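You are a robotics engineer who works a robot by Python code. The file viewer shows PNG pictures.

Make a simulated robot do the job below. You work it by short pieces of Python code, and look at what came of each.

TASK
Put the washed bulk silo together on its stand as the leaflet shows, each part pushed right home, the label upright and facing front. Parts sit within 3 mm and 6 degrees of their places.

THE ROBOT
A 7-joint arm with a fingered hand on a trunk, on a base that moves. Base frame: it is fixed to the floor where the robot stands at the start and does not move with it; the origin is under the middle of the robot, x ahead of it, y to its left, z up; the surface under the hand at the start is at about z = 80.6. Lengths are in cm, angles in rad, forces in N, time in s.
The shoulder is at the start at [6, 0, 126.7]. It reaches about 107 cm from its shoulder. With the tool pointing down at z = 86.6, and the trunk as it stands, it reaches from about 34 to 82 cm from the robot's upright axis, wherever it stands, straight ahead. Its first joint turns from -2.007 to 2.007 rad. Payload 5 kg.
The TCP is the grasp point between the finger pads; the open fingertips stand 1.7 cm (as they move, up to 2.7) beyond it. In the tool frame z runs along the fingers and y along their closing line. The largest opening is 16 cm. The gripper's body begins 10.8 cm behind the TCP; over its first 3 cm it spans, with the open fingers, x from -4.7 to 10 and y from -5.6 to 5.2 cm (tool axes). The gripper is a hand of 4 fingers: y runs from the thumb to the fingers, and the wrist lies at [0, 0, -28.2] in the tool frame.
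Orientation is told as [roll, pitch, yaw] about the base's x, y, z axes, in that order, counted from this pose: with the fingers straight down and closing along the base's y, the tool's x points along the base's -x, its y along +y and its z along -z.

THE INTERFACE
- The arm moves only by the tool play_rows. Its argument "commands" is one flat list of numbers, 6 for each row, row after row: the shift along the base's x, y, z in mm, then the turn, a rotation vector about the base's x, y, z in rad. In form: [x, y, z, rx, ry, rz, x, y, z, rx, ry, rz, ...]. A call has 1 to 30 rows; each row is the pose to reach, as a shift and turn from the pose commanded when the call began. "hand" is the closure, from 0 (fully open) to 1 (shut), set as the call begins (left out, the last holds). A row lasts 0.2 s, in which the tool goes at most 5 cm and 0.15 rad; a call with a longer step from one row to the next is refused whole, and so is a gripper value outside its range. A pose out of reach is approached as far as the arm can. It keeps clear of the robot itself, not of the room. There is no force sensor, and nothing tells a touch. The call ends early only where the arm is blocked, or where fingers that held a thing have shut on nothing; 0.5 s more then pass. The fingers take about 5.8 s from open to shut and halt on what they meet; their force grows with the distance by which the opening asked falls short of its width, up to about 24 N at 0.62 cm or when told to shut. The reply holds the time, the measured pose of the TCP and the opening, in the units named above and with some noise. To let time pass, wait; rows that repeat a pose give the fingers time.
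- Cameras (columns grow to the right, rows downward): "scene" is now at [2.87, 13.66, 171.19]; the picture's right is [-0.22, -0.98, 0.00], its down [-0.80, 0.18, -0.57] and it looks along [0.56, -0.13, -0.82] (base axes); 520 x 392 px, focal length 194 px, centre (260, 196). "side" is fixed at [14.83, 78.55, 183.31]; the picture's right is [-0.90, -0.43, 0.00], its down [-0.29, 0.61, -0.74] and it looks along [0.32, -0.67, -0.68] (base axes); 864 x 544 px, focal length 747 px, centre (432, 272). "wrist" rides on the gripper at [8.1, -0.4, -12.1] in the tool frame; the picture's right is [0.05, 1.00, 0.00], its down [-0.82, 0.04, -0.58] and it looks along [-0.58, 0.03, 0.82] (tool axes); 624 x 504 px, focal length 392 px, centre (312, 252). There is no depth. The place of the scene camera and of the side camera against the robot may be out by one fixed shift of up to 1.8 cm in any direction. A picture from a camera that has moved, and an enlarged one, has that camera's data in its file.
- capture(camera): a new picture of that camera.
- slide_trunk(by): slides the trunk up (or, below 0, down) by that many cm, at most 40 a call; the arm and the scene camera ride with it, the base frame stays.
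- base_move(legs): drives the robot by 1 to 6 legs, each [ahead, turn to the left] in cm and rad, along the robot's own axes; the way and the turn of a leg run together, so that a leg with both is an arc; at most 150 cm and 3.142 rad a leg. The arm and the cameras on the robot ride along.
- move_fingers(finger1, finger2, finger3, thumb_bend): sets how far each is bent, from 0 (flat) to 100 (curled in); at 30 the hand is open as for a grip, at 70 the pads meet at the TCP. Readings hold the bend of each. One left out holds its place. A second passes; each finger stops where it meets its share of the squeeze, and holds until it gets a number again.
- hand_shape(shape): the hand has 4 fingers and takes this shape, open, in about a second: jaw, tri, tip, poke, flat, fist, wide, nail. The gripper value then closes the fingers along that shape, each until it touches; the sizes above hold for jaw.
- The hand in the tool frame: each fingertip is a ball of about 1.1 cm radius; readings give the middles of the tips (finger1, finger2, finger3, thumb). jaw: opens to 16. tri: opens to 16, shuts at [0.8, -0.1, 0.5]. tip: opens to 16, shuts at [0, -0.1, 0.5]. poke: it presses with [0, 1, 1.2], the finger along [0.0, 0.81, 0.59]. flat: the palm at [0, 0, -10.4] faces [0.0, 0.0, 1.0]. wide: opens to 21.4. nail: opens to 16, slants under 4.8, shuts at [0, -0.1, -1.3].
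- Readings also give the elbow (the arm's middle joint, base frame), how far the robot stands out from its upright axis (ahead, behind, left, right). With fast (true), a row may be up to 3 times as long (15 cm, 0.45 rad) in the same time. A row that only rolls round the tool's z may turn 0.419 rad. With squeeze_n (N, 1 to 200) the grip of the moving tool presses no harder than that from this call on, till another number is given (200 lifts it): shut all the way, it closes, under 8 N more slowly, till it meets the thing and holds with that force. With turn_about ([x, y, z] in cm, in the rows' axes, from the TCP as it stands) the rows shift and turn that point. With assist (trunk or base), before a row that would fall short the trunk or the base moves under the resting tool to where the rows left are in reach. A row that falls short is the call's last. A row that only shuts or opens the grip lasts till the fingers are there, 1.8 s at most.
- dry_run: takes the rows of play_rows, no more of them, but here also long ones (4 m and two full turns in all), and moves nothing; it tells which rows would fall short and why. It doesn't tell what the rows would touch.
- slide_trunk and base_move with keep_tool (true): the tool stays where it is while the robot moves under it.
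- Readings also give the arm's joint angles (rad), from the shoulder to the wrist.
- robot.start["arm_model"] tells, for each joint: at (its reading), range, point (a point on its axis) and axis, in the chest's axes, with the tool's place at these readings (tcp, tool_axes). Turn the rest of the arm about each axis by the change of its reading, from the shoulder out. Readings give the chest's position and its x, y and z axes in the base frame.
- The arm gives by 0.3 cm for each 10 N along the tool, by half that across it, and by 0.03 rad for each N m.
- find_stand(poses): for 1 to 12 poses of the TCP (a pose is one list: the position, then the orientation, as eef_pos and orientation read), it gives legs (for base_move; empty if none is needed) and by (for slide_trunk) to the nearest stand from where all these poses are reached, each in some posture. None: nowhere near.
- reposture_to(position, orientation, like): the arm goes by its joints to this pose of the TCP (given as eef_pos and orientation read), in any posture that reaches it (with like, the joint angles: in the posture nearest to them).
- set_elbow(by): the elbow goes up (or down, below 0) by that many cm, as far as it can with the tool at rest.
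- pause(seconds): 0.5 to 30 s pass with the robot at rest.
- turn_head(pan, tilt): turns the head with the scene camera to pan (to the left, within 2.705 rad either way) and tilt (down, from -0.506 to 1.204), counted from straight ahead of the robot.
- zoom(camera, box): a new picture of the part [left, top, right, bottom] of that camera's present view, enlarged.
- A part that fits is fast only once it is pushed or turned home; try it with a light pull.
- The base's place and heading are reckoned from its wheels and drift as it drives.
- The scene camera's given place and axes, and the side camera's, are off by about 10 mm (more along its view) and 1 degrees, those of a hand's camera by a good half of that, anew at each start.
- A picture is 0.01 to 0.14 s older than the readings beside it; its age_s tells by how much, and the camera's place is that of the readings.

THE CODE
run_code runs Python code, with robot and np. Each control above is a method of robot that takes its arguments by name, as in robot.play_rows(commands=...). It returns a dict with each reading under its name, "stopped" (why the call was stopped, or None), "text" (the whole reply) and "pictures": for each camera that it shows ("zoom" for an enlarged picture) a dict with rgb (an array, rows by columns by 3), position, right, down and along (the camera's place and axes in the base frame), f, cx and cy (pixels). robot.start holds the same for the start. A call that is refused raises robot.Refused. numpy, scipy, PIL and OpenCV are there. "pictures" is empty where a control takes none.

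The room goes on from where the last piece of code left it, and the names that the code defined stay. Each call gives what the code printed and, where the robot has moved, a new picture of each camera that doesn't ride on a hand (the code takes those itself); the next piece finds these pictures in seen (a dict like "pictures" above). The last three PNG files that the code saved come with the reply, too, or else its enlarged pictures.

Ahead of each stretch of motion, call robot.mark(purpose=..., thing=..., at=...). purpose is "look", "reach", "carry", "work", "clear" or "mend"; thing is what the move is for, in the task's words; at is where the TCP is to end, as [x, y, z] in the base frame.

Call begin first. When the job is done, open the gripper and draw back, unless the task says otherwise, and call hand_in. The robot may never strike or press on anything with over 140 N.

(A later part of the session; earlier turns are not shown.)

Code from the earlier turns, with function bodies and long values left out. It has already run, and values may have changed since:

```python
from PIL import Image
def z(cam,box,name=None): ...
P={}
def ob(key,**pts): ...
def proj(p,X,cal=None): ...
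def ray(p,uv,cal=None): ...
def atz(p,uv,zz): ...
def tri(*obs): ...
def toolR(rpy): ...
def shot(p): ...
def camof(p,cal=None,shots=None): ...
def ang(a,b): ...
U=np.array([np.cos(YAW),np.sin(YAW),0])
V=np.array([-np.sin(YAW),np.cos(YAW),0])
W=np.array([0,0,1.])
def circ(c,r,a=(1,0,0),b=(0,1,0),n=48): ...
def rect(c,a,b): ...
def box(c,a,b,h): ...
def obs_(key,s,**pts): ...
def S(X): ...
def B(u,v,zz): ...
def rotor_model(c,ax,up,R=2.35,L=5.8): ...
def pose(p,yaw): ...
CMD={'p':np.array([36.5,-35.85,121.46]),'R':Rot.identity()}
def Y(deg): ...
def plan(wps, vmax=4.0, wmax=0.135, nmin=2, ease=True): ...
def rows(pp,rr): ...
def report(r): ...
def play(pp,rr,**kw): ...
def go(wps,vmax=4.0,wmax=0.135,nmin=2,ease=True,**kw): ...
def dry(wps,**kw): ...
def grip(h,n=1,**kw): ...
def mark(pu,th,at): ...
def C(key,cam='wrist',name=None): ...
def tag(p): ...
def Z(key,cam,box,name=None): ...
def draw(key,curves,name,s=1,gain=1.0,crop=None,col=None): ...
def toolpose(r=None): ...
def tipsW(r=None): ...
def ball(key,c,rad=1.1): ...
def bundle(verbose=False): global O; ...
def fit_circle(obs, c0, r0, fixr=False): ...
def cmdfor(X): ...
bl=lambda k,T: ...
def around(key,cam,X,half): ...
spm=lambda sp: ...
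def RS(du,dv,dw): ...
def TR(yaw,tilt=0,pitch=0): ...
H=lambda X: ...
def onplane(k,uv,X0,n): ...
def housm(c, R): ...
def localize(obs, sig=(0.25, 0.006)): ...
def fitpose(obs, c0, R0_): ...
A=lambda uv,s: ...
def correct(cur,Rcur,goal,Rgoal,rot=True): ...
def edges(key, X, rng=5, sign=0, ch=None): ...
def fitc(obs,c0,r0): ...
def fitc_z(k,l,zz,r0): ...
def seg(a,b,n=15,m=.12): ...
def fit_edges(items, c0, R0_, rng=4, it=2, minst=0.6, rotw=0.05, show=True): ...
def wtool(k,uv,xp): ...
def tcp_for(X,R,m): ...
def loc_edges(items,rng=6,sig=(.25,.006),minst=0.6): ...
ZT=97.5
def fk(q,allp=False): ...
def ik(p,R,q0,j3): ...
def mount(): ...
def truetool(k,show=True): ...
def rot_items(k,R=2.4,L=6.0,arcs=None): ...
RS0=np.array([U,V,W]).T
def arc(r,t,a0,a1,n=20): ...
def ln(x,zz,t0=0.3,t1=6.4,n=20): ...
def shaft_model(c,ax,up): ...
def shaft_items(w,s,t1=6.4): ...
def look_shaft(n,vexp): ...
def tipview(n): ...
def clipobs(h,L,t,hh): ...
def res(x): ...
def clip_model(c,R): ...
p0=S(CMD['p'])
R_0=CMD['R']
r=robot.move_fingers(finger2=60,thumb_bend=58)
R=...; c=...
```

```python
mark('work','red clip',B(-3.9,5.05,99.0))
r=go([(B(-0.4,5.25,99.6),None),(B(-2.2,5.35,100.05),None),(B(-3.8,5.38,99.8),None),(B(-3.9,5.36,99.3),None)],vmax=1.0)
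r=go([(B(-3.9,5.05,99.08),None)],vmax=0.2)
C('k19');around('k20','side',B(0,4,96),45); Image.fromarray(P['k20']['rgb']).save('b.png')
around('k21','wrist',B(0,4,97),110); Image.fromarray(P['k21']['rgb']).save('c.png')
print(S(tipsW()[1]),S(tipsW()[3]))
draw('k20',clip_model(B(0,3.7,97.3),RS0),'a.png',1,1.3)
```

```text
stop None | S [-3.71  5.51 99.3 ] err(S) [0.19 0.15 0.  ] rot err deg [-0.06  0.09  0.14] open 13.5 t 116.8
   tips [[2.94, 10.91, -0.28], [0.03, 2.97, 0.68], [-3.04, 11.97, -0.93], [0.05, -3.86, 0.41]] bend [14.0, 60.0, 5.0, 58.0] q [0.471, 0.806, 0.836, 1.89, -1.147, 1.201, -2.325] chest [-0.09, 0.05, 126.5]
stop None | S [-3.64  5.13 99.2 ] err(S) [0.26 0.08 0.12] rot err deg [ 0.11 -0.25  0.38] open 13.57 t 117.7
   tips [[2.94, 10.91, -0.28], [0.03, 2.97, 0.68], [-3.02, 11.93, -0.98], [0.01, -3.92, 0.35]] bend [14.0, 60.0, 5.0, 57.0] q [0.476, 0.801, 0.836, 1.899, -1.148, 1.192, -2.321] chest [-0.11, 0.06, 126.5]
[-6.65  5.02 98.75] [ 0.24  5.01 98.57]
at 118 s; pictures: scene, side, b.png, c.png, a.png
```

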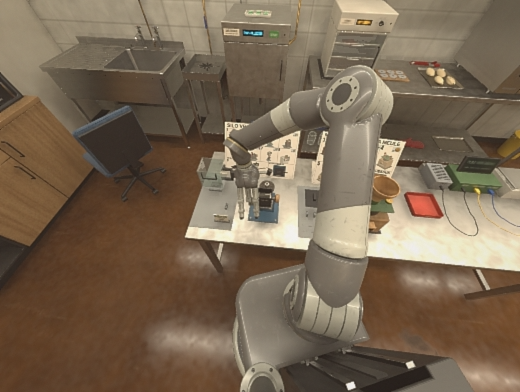

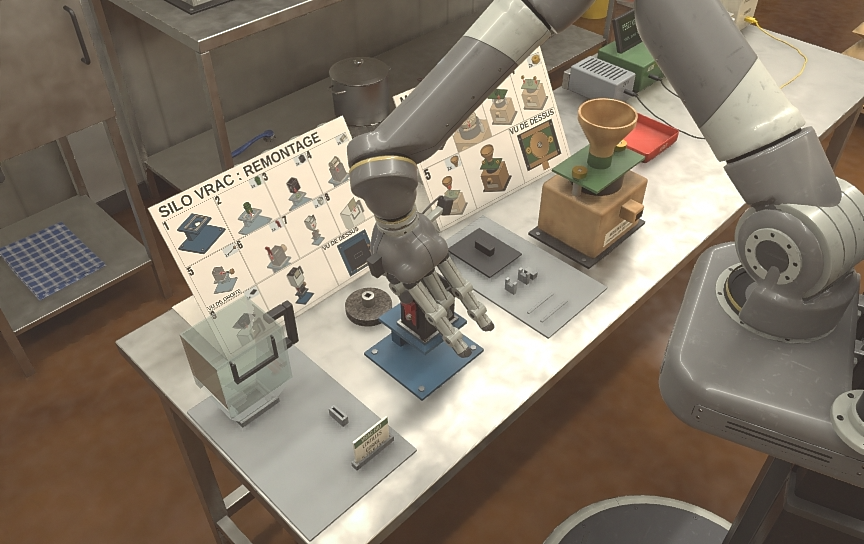

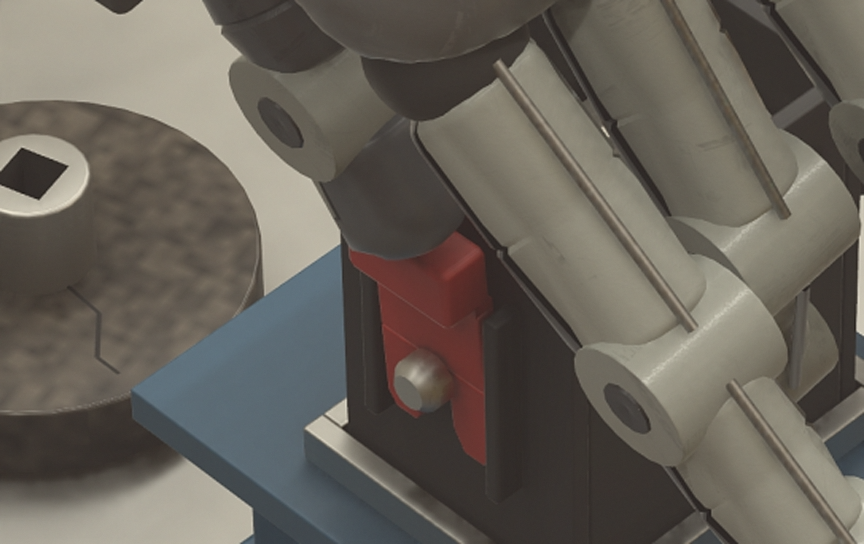

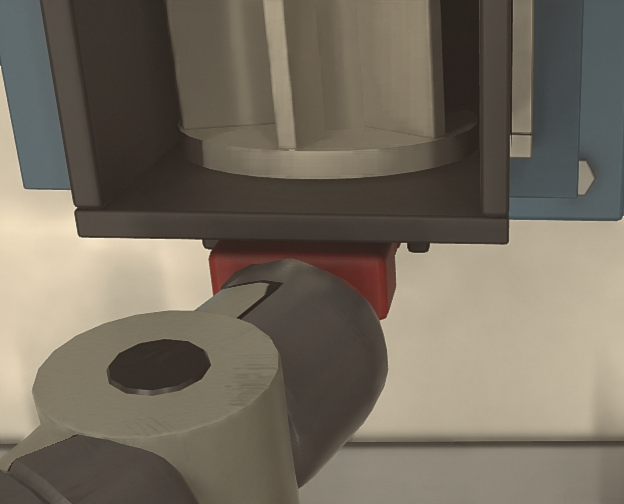

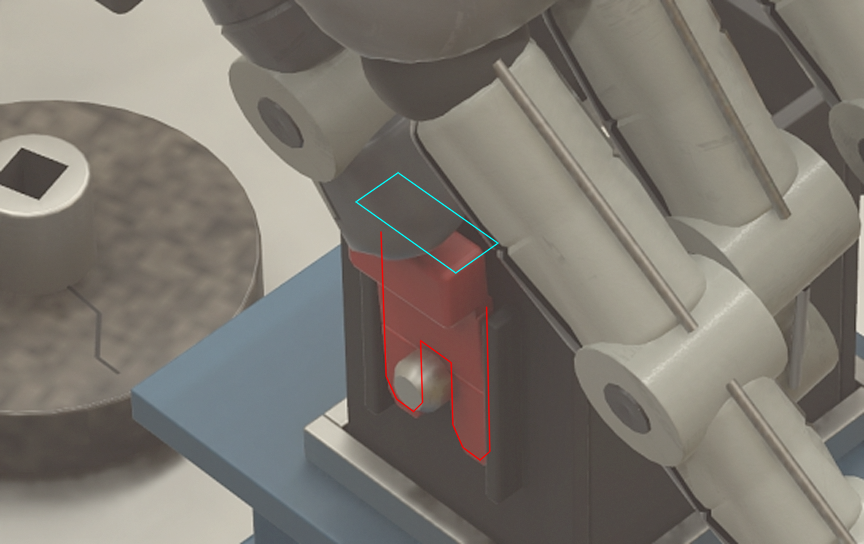

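```python
localize([('k21',B(2.9,3.57,ZT),(78,237)),('k21',B(-2.9,3.57,ZT),(509,244)),('k21',B(2.9,3.18,ZT),(74,207)),('k21',B(-2.9,3.18,ZT),(510,215))])
c,R,a=fitpose([('k21',(1.22,0,0),(208,253)),('k21',(-1.22,0,0),(388,256)),('k21',(-1.22,1,0),(387,320)),
 ('k20',(-1.22,1,0),(447,277)),('k20',(-1.22,0,0),(484,249)),('k20',(-1.22,1,-1.21),(448,329)),('k20',(-1.05,.37,-5.18),(483,464)),('k20',(-.62,.37,-5.18),(468,453)),('k20',(.62,.37,-5.18),(416,417))],B(0,3.9,97.5),RS0)
print('leg tip flat face',S(c+R@[0,0,-5.18]),'slot top',S(c+R@[0,0.18,-3.23]))
draw('k20',clip_model(c,R),'a.png',1,1.3)
truetool('k19')
```

```text
loc [ 0.08 -0.06 -0.04] [ 0.13  0.03 -0.01] max px 0.876750876768199
pose S [ 0.08  3.87 97.22] rot(u,v,w) deg [-1.92  1.66 -0.  ] res [ 0.5 -0.7 -3.4  0.5  0.6  1.9 -1.6  2.1  3.6 -1.   1.9  0.2  0.3  0.2 -1.9 -0.9  0.8  0.5]
leg tip flat face [-0.07  3.7  92.04] slot top [-0.02  3.94 93.98]
true tool [-3.8   4.92 99.29] minus cmd [ 0.1  -0.13  0.21] rot [-0.13 -0.28  0.37]
at 118 s; pictures: a.png
```

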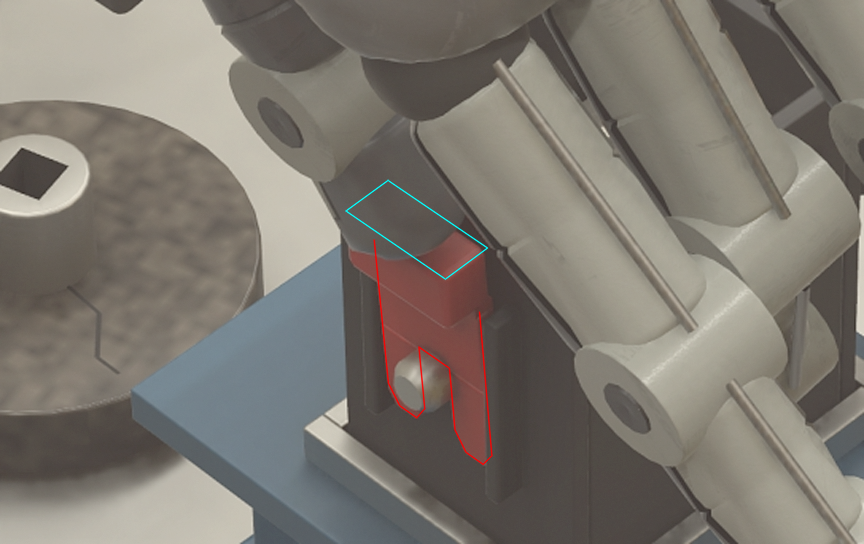

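```python
mark('work','red clip',B(-4.15,4.88,98.7))
r=go([(B(-4.15,4.88,98.7),None)],vmax=0.2)
C('k22');around('k23','side',B(0,4,96),45); Image.fromarray(P['k23']['rgb']).save('b.png')
around('k24','wrist',B(0,4,97),110); Image.fromarray(P['k24']['rgb']).save('c.png')
print(S(tipsW()[1]),S(tipsW()[3]))
draw('k23',clip_model(B(0,3.7,97.2),RS0),'a.png',1,1.3)
```

```text
stop None | S [-3.67  5.14 99.15] err(S) [0.48 0.26 0.45] rot err deg [ 0.16 -1.04  0.17] open 13.47 t 119.0
   tips [[2.94, 10.91, -0.28], [0.03, 2.97, 0.68], [-3.02, 11.93, -0.98], [-0.03, -3.8, 0.51]] bend [14.0, 60.0, 5.0, 58.0] q [0.478, 0.796, 0.836, 1.911, -1.155, 1.173, -2.299] chest [-0.14, 0.07, 126.51]
[-6.67  5.05 98.66] [ 0.1   5.02 98.42]
at 119 s; pictures: scene, side, b.png, c.png, a.png
```

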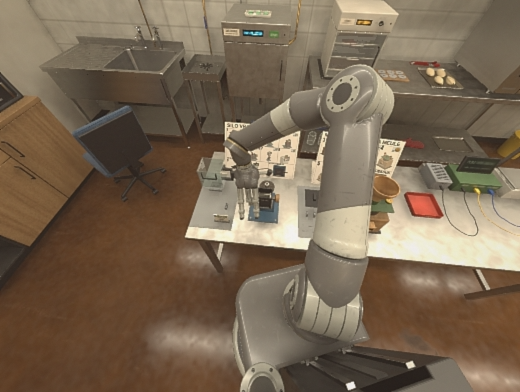

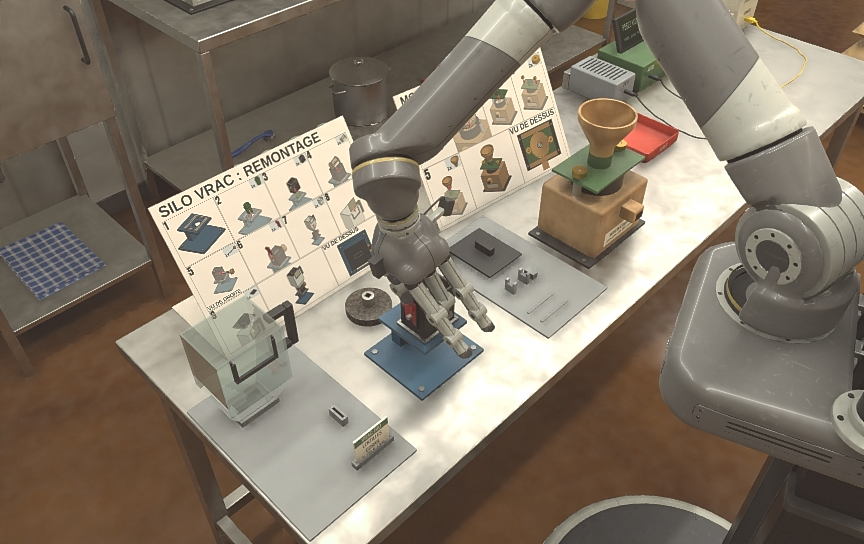

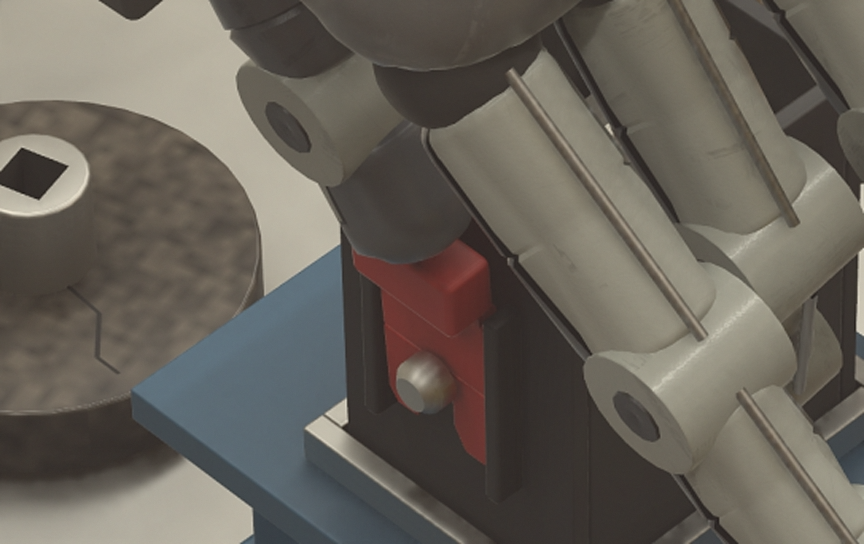

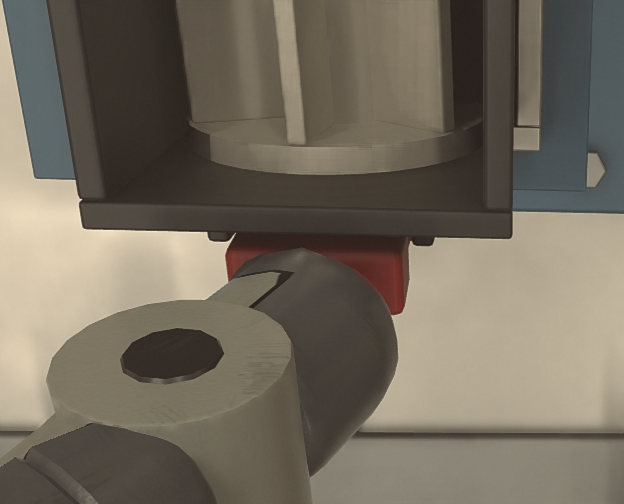

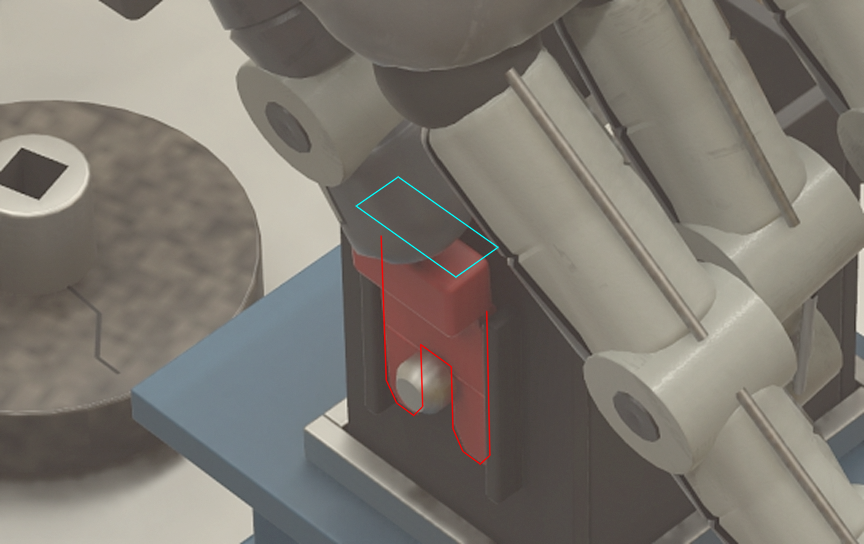

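```python
mark('clear','red clip',B(-3.6,1.5,100.3))
r=go([(B(-3.92,5.05,99.3),None),(B(-3.85,4.6,100.2),None),(B(-3.6,1.5,100.3),RS(10,0,0)*CMD['R'])],vmax=1.2)
C('k25',name='a.png');around('k26','side',B(0,3,96),50); Image.fromarray(P['k26']['rgb']).save('b.png')
around('k27','wrist',B(0,1,97),130); Image.fromarray(P['k27']['rgb']).save('c.png')
print(S(tipsW()[1]),S(tipsW()[3]))
```

```text
stop None | S [ -3.49   1.62 100.22] err(S) [ 0.11  0.12 -0.08] rot err deg [-0.26  0.08  0.27] open 13.45 t 120.7
   tips [[2.94, 10.91, -0.28], [0.03, 2.97, 0.68], [-3.02, 11.93, -0.98], [0.02, -3.64, 0.51]] bend [14.0, 60.0, 5.0, 59.0] q [0.742, 0.775, 0.953, 2.002, -1.063, 1.037, -2.428] chest [-0.09, 0.07, 126.52]
[-6.51  1.59 99.78] [ 0.09  1.59 99.42]
at 121 s; pictures: scene, side, a.png, b.png, c.png
```

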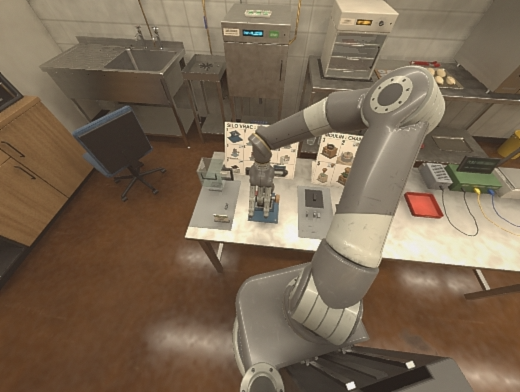

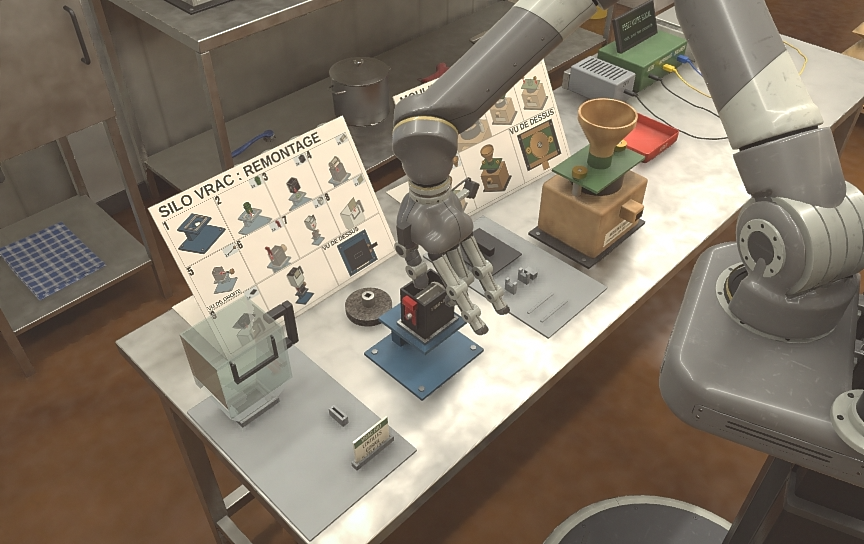

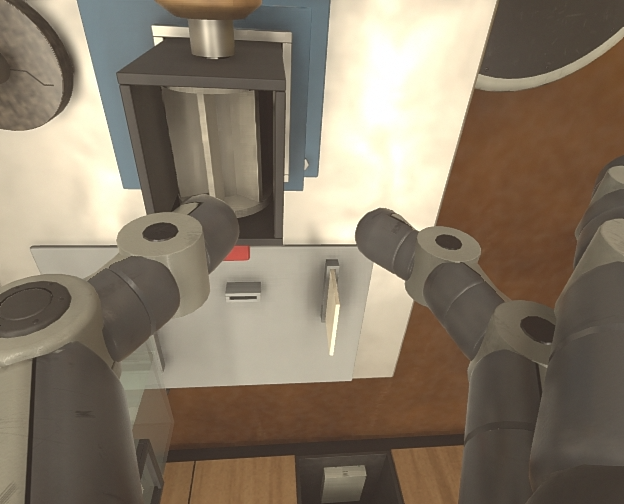

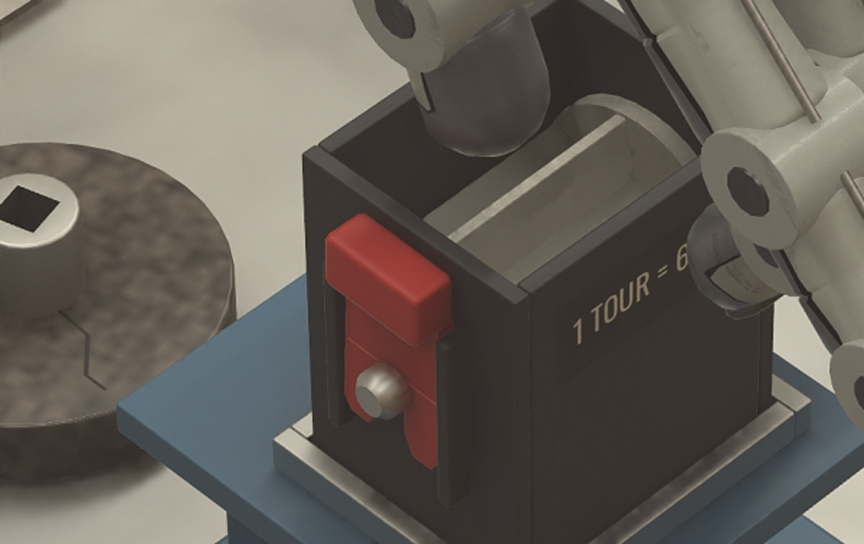

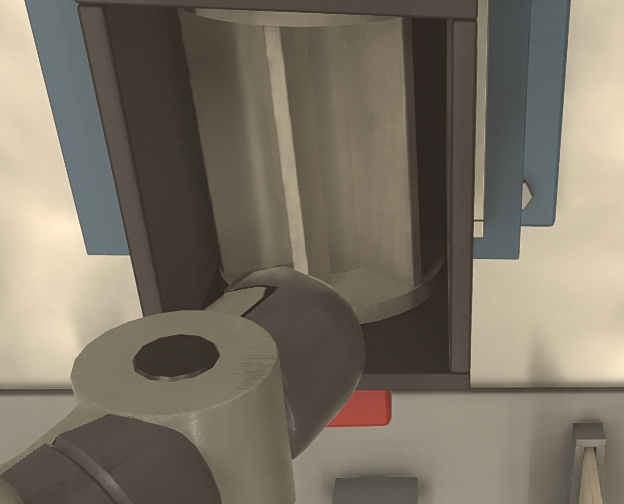

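```python
localize([('k25',B(2.9,-3.57,ZT),(117,72.5)),('k25',B(-2.9,-3.57,ZT),(285.5,80.5)),('k27',B(-2.9,3.57,ZT),(470,390)),('k27',B(-2.9,-3.18,ZT),(477,19)),('k27',B(2.9,-3.18,ZT),(80,2))])
c,R,a=fitpose([('k27',(-1.22,1,0),(391,427)),
 ('k26',(-1.22,1,0),(419,305)),('k26',(-1.22,0,0),(454,278)),('k26',(1.22,0,0),(360,210)),('k26',(1.22,1,0),(324,236)),('k26',(-1.22,1,-1.21),(419,349)),('k26',(-1.05,.37,-5.18),(433,470)),('k26',(-.62,.37,-5.18),(419,460)),('k26',(.62,.37,-5.18),(369,423))],B(0,3.9,97.5),RS0)
print('leg tip flat face',S(c+R@[0,0,-5.18]),'slot top',S(c+R@[0,0.18,-3.23]))
truetool('k25')
for k,uv in [('k27',(272,28)),('k27',(298,265)),('k26',(620,118)),('k26',(455,238))]: print(k,S(atz(k,uv,96.1)))
th=np.radians(9);rm=rotor_model(B(-0.05,0,93.73),V,W*np.cos(th)+U*np.sin(th))
draw('k26',clip_model(c,R)+rm,'a.png',1,1.3);draw('k27',rm,'b.png',1.5,1.3)
```

```text
loc [ 0.22  0.25 -0.24] [ 0.89 -0.29 -0.34] max px 0.8670603082915137
pose S [-0.12  3.69 97.27] rot(u,v,w) deg [ 0.25 -1.56  1.55] res [ 1.  -0.4 -1.4 -1.3  0.7 -1.7  1.8  1.8  0.7  2.7 -1.7 -0.5 -0.3 -0.9 -2.3 -2.3  1.8  1.8]
leg tip flat face [ 0.02  3.71 92.09] slot top [-0.04  3.88 94.04]
true tool [ -3.58   1.4  100.34] minus cmd [ 0.02 -0.1   0.04] rot [-1.01 -0.56  0.39]
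k27 [ 0.42 -2.6  96.1 ]
k27 [ 0.37  1.69 96.1 ]
k26 [ 0.3  -2.47 96.1 ]
k26 [ 0.22  2.13 96.1 ]
at 121 s; pictures: a.png, b.png
```

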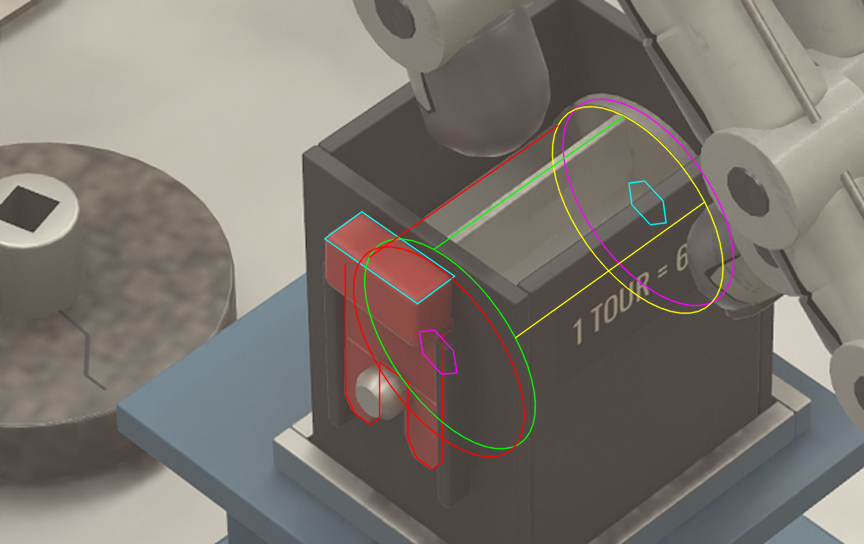

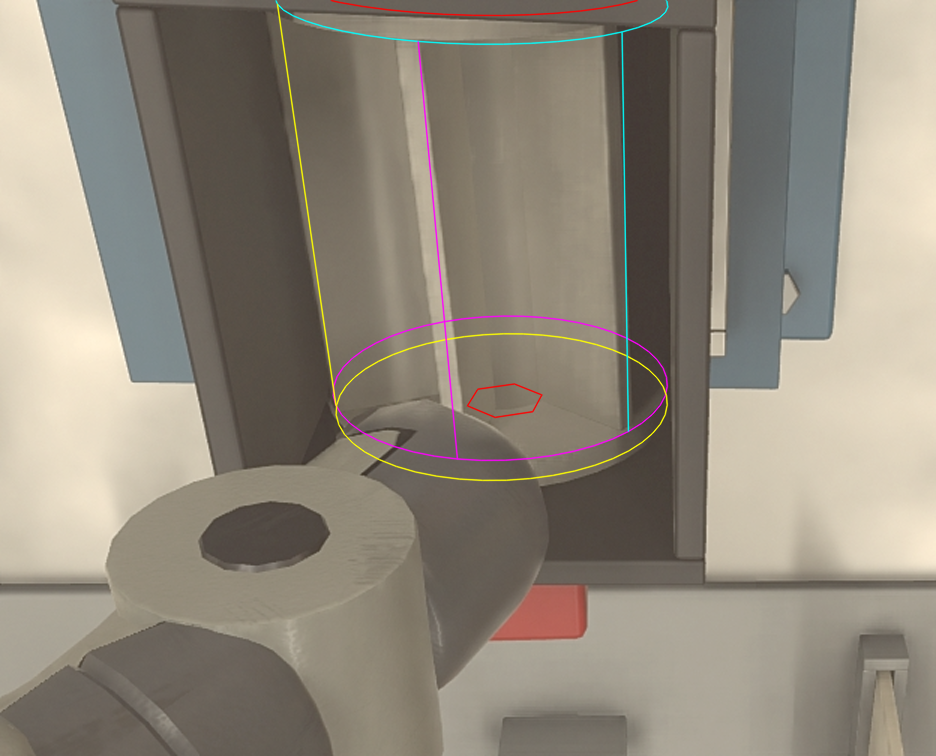

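```python
mark('mend','rotor',B(-3.7,0.7,98.12))
r=go([(B(-3.3,0.75,99.2),None),(B(-3.25,0.7,98.14),None)],vmax=0.8)
r=go([(B(-3.72,0.7,98.14),None)],vmax=0.25)
C('k28');around('k29','side',B(0,3,96),50)
around('k30','wrist',B(0,1,97),130)
print(S(tipsW()[1]),S(tipsW()[3]))
rm=rotor_model(B(0,0,93.73),V,W)
draw('k29',rm,'a.png',1,1.3);draw('k30',[],'b.png',1,1.3);draw('k28',[],'c.png',1,1.3)
```

```text
stop None | S [-3.12  0.69 98.12] err(S) [ 0.13 -0.01 -0.02] rot err deg [-0.26  0.08  0.15] open 13.45 t 122.1
   tips [[2.94, 10.91, -0.28], [0.03, 2.97, 0.68], [-3.02, 11.93, -0.98], [0.02, -3.64, 0.51]] bend [14.0, 60.0, 5.0, 59.0] q [0.731, 0.812, 0.911, 1.997, -1.091, 1.0, -2.412] chest [-0.08, 0.05, 126.52]
stop None | S [-3.53  0.65 98.11] err(S) [ 0.19 -0.05 -0.03] rot err deg [-0.26  0.08  0.15] open 13.45 t 122.7
   tips [[2.94, 10.91, -0.28], [0.03, 2.97, 0.68], [-3.02, 11.93, -0.98], [0.02, -3.64, 0.51]] bend [14.0, 60.0, 5.0, 59.0] q [0.735, 0.805, 0.913, 2.012, -1.089, 0.991, -2.402] chest [-0.1, 0.05, 126.52]
[-6.55  0.63 97.67] [ 0.05  0.61 97.31]
at 123 s; pictures: scene, side, a.png, b.png, c.png
```

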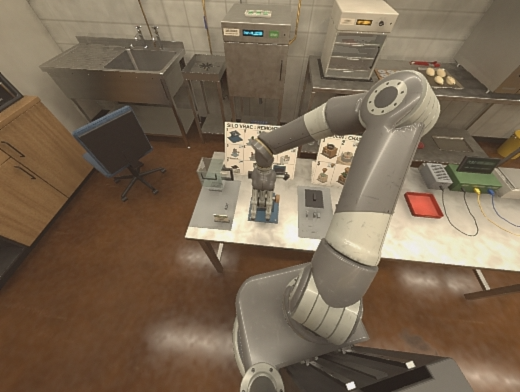

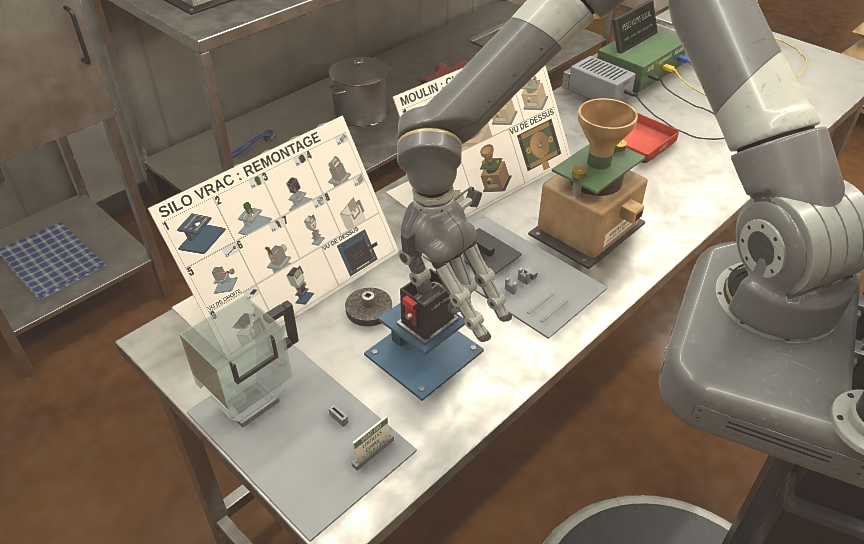

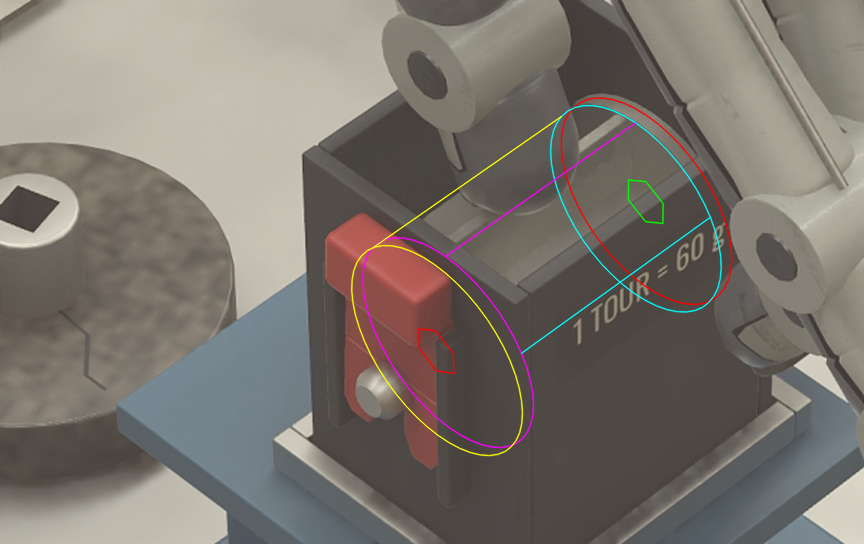

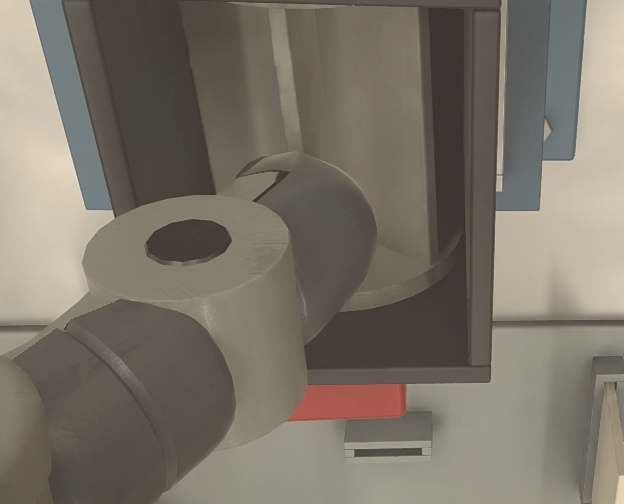

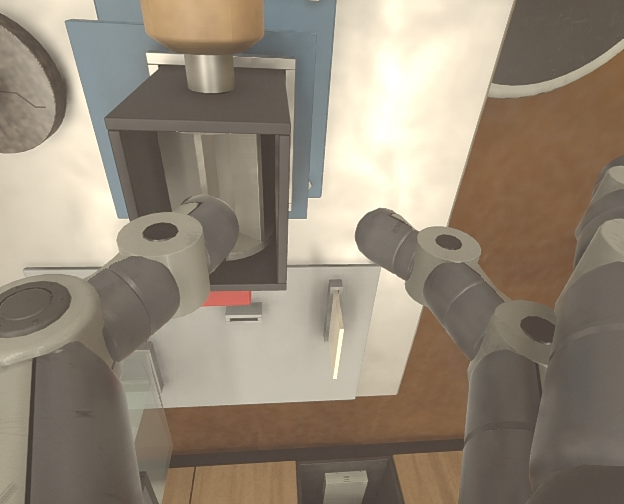

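```python
mark('mend','rotor',B(-3.6,0.7,97.86))
r=go([(B(-3.05,0.7,98.14),None),(B(-3.05,0.7,97.86),None),(B(-3.55,0.7,97.86),None)],vmax=0.3)
C('k31');around('k32','side',B(0,3,96),50)
around('k33','wrist',B(0,0,97),130)
print(S(tipsW()[1]),S(tipsW()[3]))
draw('k32',rm,'a.png',1,1.3);draw('k33',[],'b.png',1,1.3)
```

```text
stop None | S [-3.43  0.62 97.96] err(S) [ 0.12 -0.08  0.1 ] rot err deg [-0.15 -0.15  0.15] open 13.47 t 124.6
   tips [[2.94, 10.91, -0.28], [0.03, 2.97, 0.68], [-3.02, 11.93, -0.98], [0.02, -3.81, 0.42]] bend [14.0, 60.0, 5.0, 59.0] q [0.73, 0.808, 0.908, 2.009, -1.093, 0.986, -2.398] chest [-0.09, 0.05, 126.53]
[-6.44  0.6  97.51] [ 0.34  0.58 97.25]
at 125 s; pictures: scene, side, a.png, b.png
```

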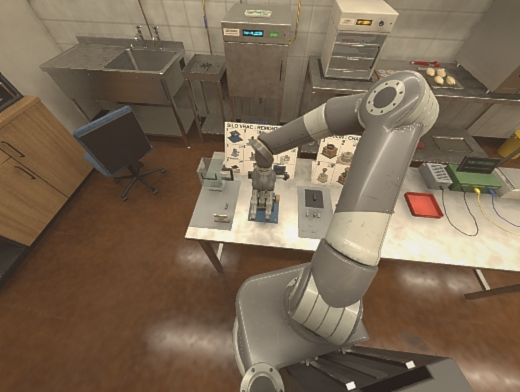

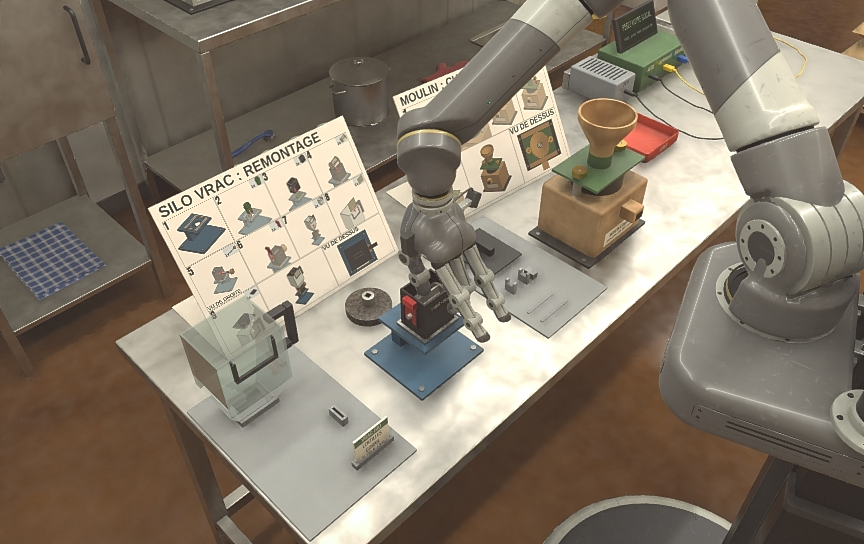

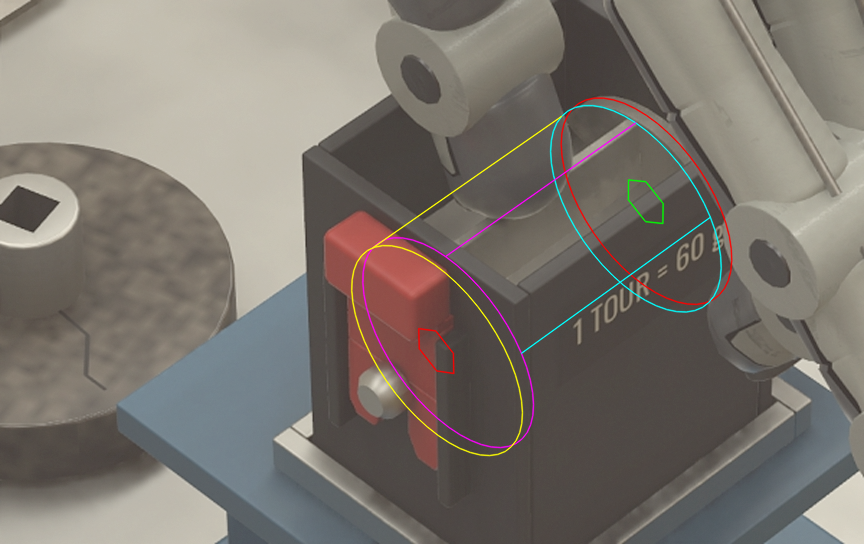

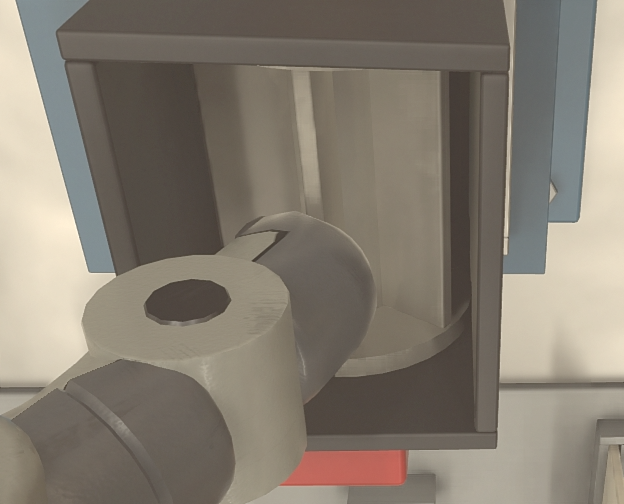

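```python
localize([('k33',B(2.9,-3.57,ZT),(56,31)),('k33',B(-2.9,-3.57,ZT),(510,44)),('k33',B(-2.9,3.57,ZT),(497,449)),('k33',B(-2.9,-3.18,ZT),(509,71)),('k33',B(2.9,-3.18,ZT),(62,60))])
truetool('k31')
for k,uv in [('k33',(302,72)),('k33',(314,205)),('k32',(630,123)),('k32',(464,243))]: print(k,S(atz(k,uv,96.08)))
around('k34','side',B(0,4.6,93.75),14)
around('k35','wrist',B(0,-5.2,94.5),75)
draw('k33',rm,'a.png',1.5,1.3);draw('k34',[circ(B(0,4.93,93.75),.33,U,W,12)],'b.png',1,1.3);draw('k35',[],'c.png',1.5,1.0)
print([k for k in P.keys()])
```

```text
loc [-0.08  0.1  -0.01] [0.66 0.06 0.07] max px 1.3322608509319596
true tool [-3.34  0.56 97.95] minus cmd [ 0.21 -0.14  0.09] rot [-0.73 -0.03  0.22]
k33 [ 0.09 -2.62 96.08]
k33 [ 0.1  -0.44 96.08]
k32 [ 0.08 -2.52 96.08]
k32 [ 0.01  2.09 96.08]
['w0a', 'w0b', 'w0c', 's_left', 's_stand', 's_right', 's_hous', 's_lab', 's_rot', 'c_left', 'c_stand', 'c_right', 's_leaf', 'c_leaf', 's_hand', 'c_hand', 'w0', 's_hop', 'c_hop', 'c_lab', 's0', 'c0', 's_rot2', 'w0r', 's_sh', 'w1', 'w1a', 's1', 'w2', 's2', 'w2a', 'w3', 's3', 'w4', 's4', 'c4', 'w4a', 'w4b', 'w5', 's5', 'w6', 's6', 'w6a', 'w6b', 'w6c', 'w7', 's7', 'w8', 's8', 'c8', 'w9', 's9', 'w9a', 's10', 'w10', 'w10a', 'c10', 'w11', 's11', 'w12', 's12', 'w13', 'w13a', 's13', 'w14', 's14', 'w15', 'w16', 's16', 'w17', 's17', 's18', 's19', 'w18', 'w19', 'w19a', 'w20', 's20', 'w20a', 'w21', 's21', 'w21a', 'w22', 's22', 'w22a', 'w22b', 's22b', 'w23', 's23', 'w23a', 'w24', 's24', 'w24a', 'w25', 's25', 'w26', 's26', 'w26a', 'w27', 's27', 'w27a', 'w27b', 's27b', 'w28', 's28', 'w28a', 'w28b', 'c28', 'w29', 's29', 'w29a', 'w30', 's30', 'w30a', 'st1', 'wt1', 'st2', 'wt2', 'st3', 'wt3', 'w31', 's31', 'w31a', 'st4', 'w32', 's32', 'w32a', 'w33', 's33', 'w33a', 'w34', 's34', 'w34a', 'c34', 'w35',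 's35', 'w35a', 's36', 'w36', 'w36a', 's36b', 'c36', 'k10', 'k11', '_tmp', 'k12', 'k13', 'k14', 'k15', 'k16', 'k17', 'k18', 'k19', 'k20', 'k21', 'k22', 'k23', 'k24', 'k25', 'k26', 'k27', 'k28', 'k29', 'k30', 'k31', 'k32', 'k33', 'k34', 'k35']
at 125 s; pictures: a.png, b.png, c.png
```

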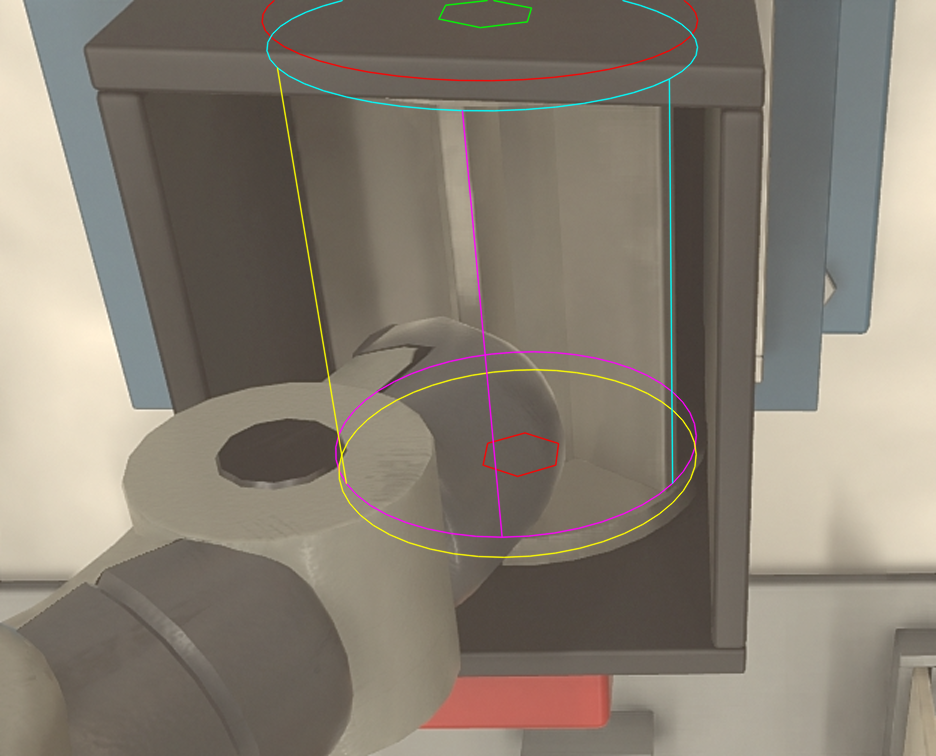

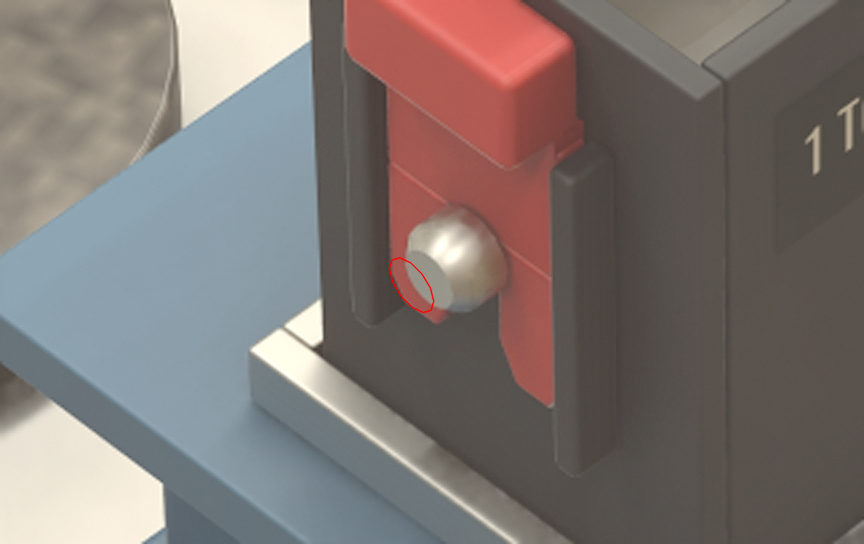

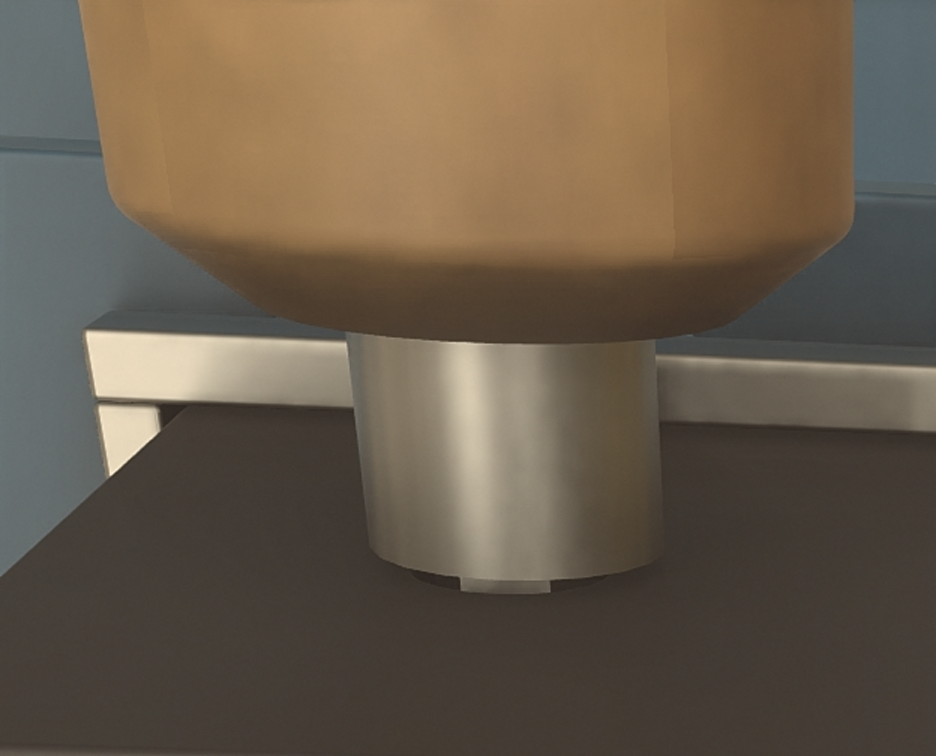

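```python
def cyl_hit(k,uv,cu,cz,R):
    o,d=ray(k,uv);o=S(o);d=np.array([d@U,d@V,d@W])
    a=d[0]**2+d[2]**2;b=2*((o[0]-cu)*d[0]+(o[2]-cz)*d[2]);c=(o[0]-cu)**2+(o[2]-cz)**2-R*R
    t=(-b-np.sqrt(max(b*b-4*a*c,0)))/2/a;X=o+t*d
    return X,np.degrees(np.arctan2(X[0]-cu,X[2]-cz))
def sil(k,uvs,cz):
    # centre u and radius from two silhouette points
    L=[]
    for uv in uvs:
        o,d=ray(k,uv);o=S(o);d=np.array([d@U,d@W]);d/=np.linalg.norm(d);n=np.array([-d[1],d[0]]);L.append((n,n@o[[0,2]]))
    Am=np.array([[L[0][0][0],1],[L[1][0][0],-1]]);bb=[L[0][1]-L[0][0][1]*cz,L[1][1]-L[1][0][1]*cz]
    return np.linalg.solve(Am,bb)
s=1.5
cu,Rk=sil('k35',[np.array((95,100))/s,np.array((854,100))/s],93.72);print(cu,Rk)
for uv in [(159,110),(667,110)]:print(cyl_hit('k35',np.array(uv)/s,cu,93.72,Rk))
cu2,Rc_=sil('k35',[np.array((362,450))/s,np.array((660,450))/s],93.72);print(cu2,Rc_)
print('collar end',cyl_hit('k35',np.array((510,581))/s,cu2,93.72,Rc_))
for uv in [(461,592),(550,593)]:print('hex at wall',S(onplane('k35',np.array(uv)/s,B(0,-3.57,0),V)))
print(S(onplane('k34',(425,280),B(0,0,0),U)),S(atz('k34',(425,280),93.72)))
print(S(onplane('k17',(407,389),B(0,0,0),U)),S(atz('k17',(407,389),93.72)))
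draw('k26',[],'a.png',3,1.3,crop=(300,190,500,510));draw('k32',[],'b.png',3,1.3,crop=(300,190,500,510))
```

```text
-0.07549839119409238 2.0874611150955324
(array([ 1.39, -6.13, 95.21]), np.float64(44.42631002598006))
(array([-1.21, -6.28, 95.47]), np.float64(-32.87008767490495))
-0.0800228060272884 0.887969920652014
collar end (array([-0.12, -3.74, 94.61]), np.float64(-2.3199827150106453))
hex at wall [ 0.24 -3.57 94.19]
hex at wall [-0.29 -3.57 94.13]
[ 0.    4.74 93.69] [-0.02  4.76 93.72]
[ 0.    4.78 93.66] [-0.04  4.82 93.72]
at 125 s; pictures: a.png, b.png
```

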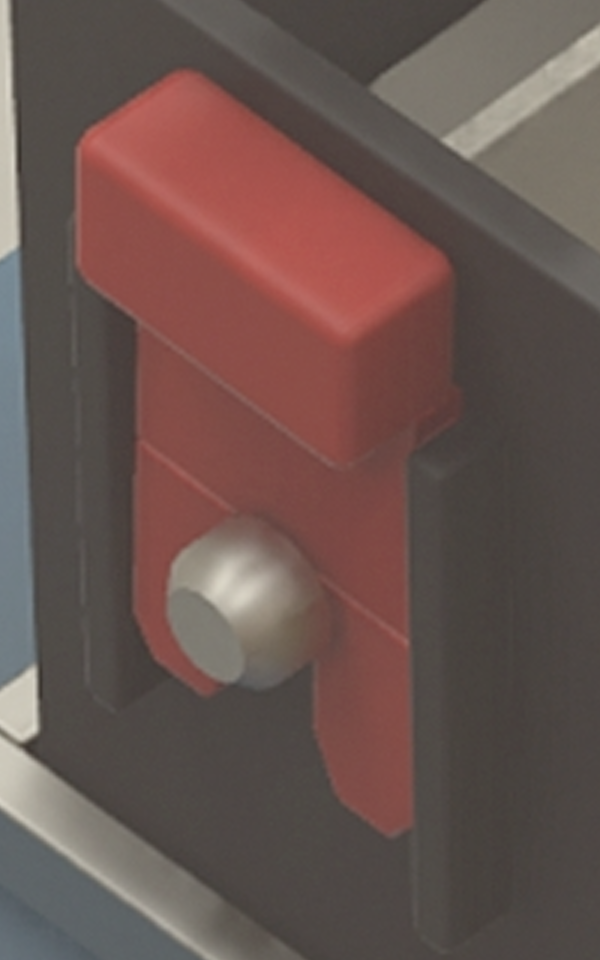

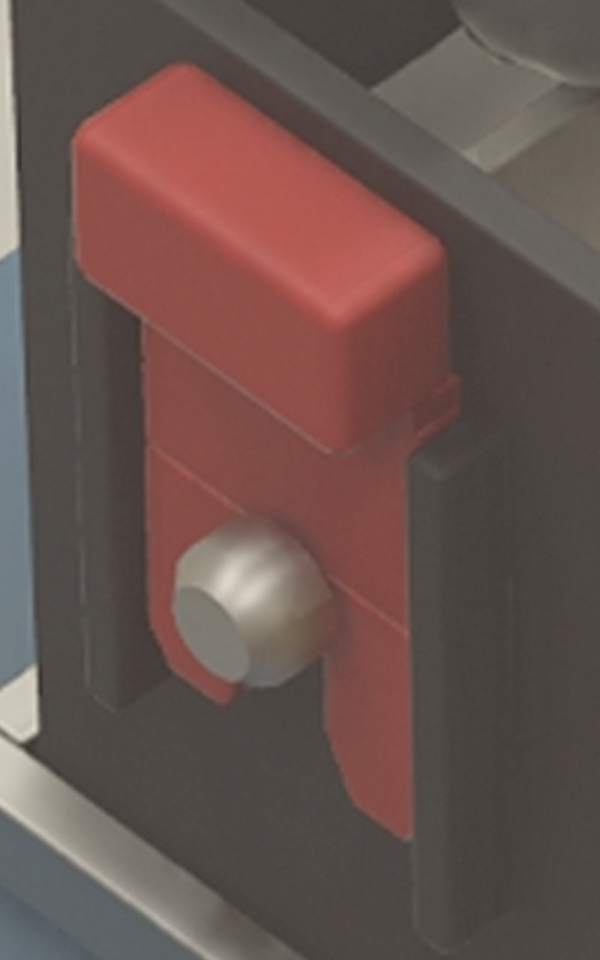

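```python
mark('mend','rotor',B(-3.8,0.7,97.86))
r=go([(B(-3.8,0.7,97.86),None)],vmax=0.3)
C('k36');around('k37','side',B(0,3,96),50)
around('k38','wrist',B(0,0,97),130);around('k39','wrist',B(0,-5.2,94.5),75)
print(S(tipsW()[1]),S(tipsW()[3]))
draw('k37',rm,'a.png',1,1.3);draw('k38',[],'b.png',1,1.3);draw('k39',[],'c.png',1.5,1.0)
```

```text
stop None | S [-3.73  0.75 97.89] err(S) [0.07 0.05 0.03] rot err deg [-0.15 -0.15  0.15] open 13.51 t 125.3
   tips [[2.94, 10.91, -0.28], [0.03, 2.97, 0.68], [-3.02, 11.93, -0.98], [0.02, -3.81, 0.42]] bend [14.0, 60.0, 5.0, 59.0] q [0.731, 0.805, 0.909, 2.016, -1.093, 0.981, -2.393] chest [-0.09, 0.05, 126.53]
[-6.74  0.73 97.44] [ 0.04  0.71 97.18]
at 125 s; pictures: scene, side, a.png, b.png, c.png
```

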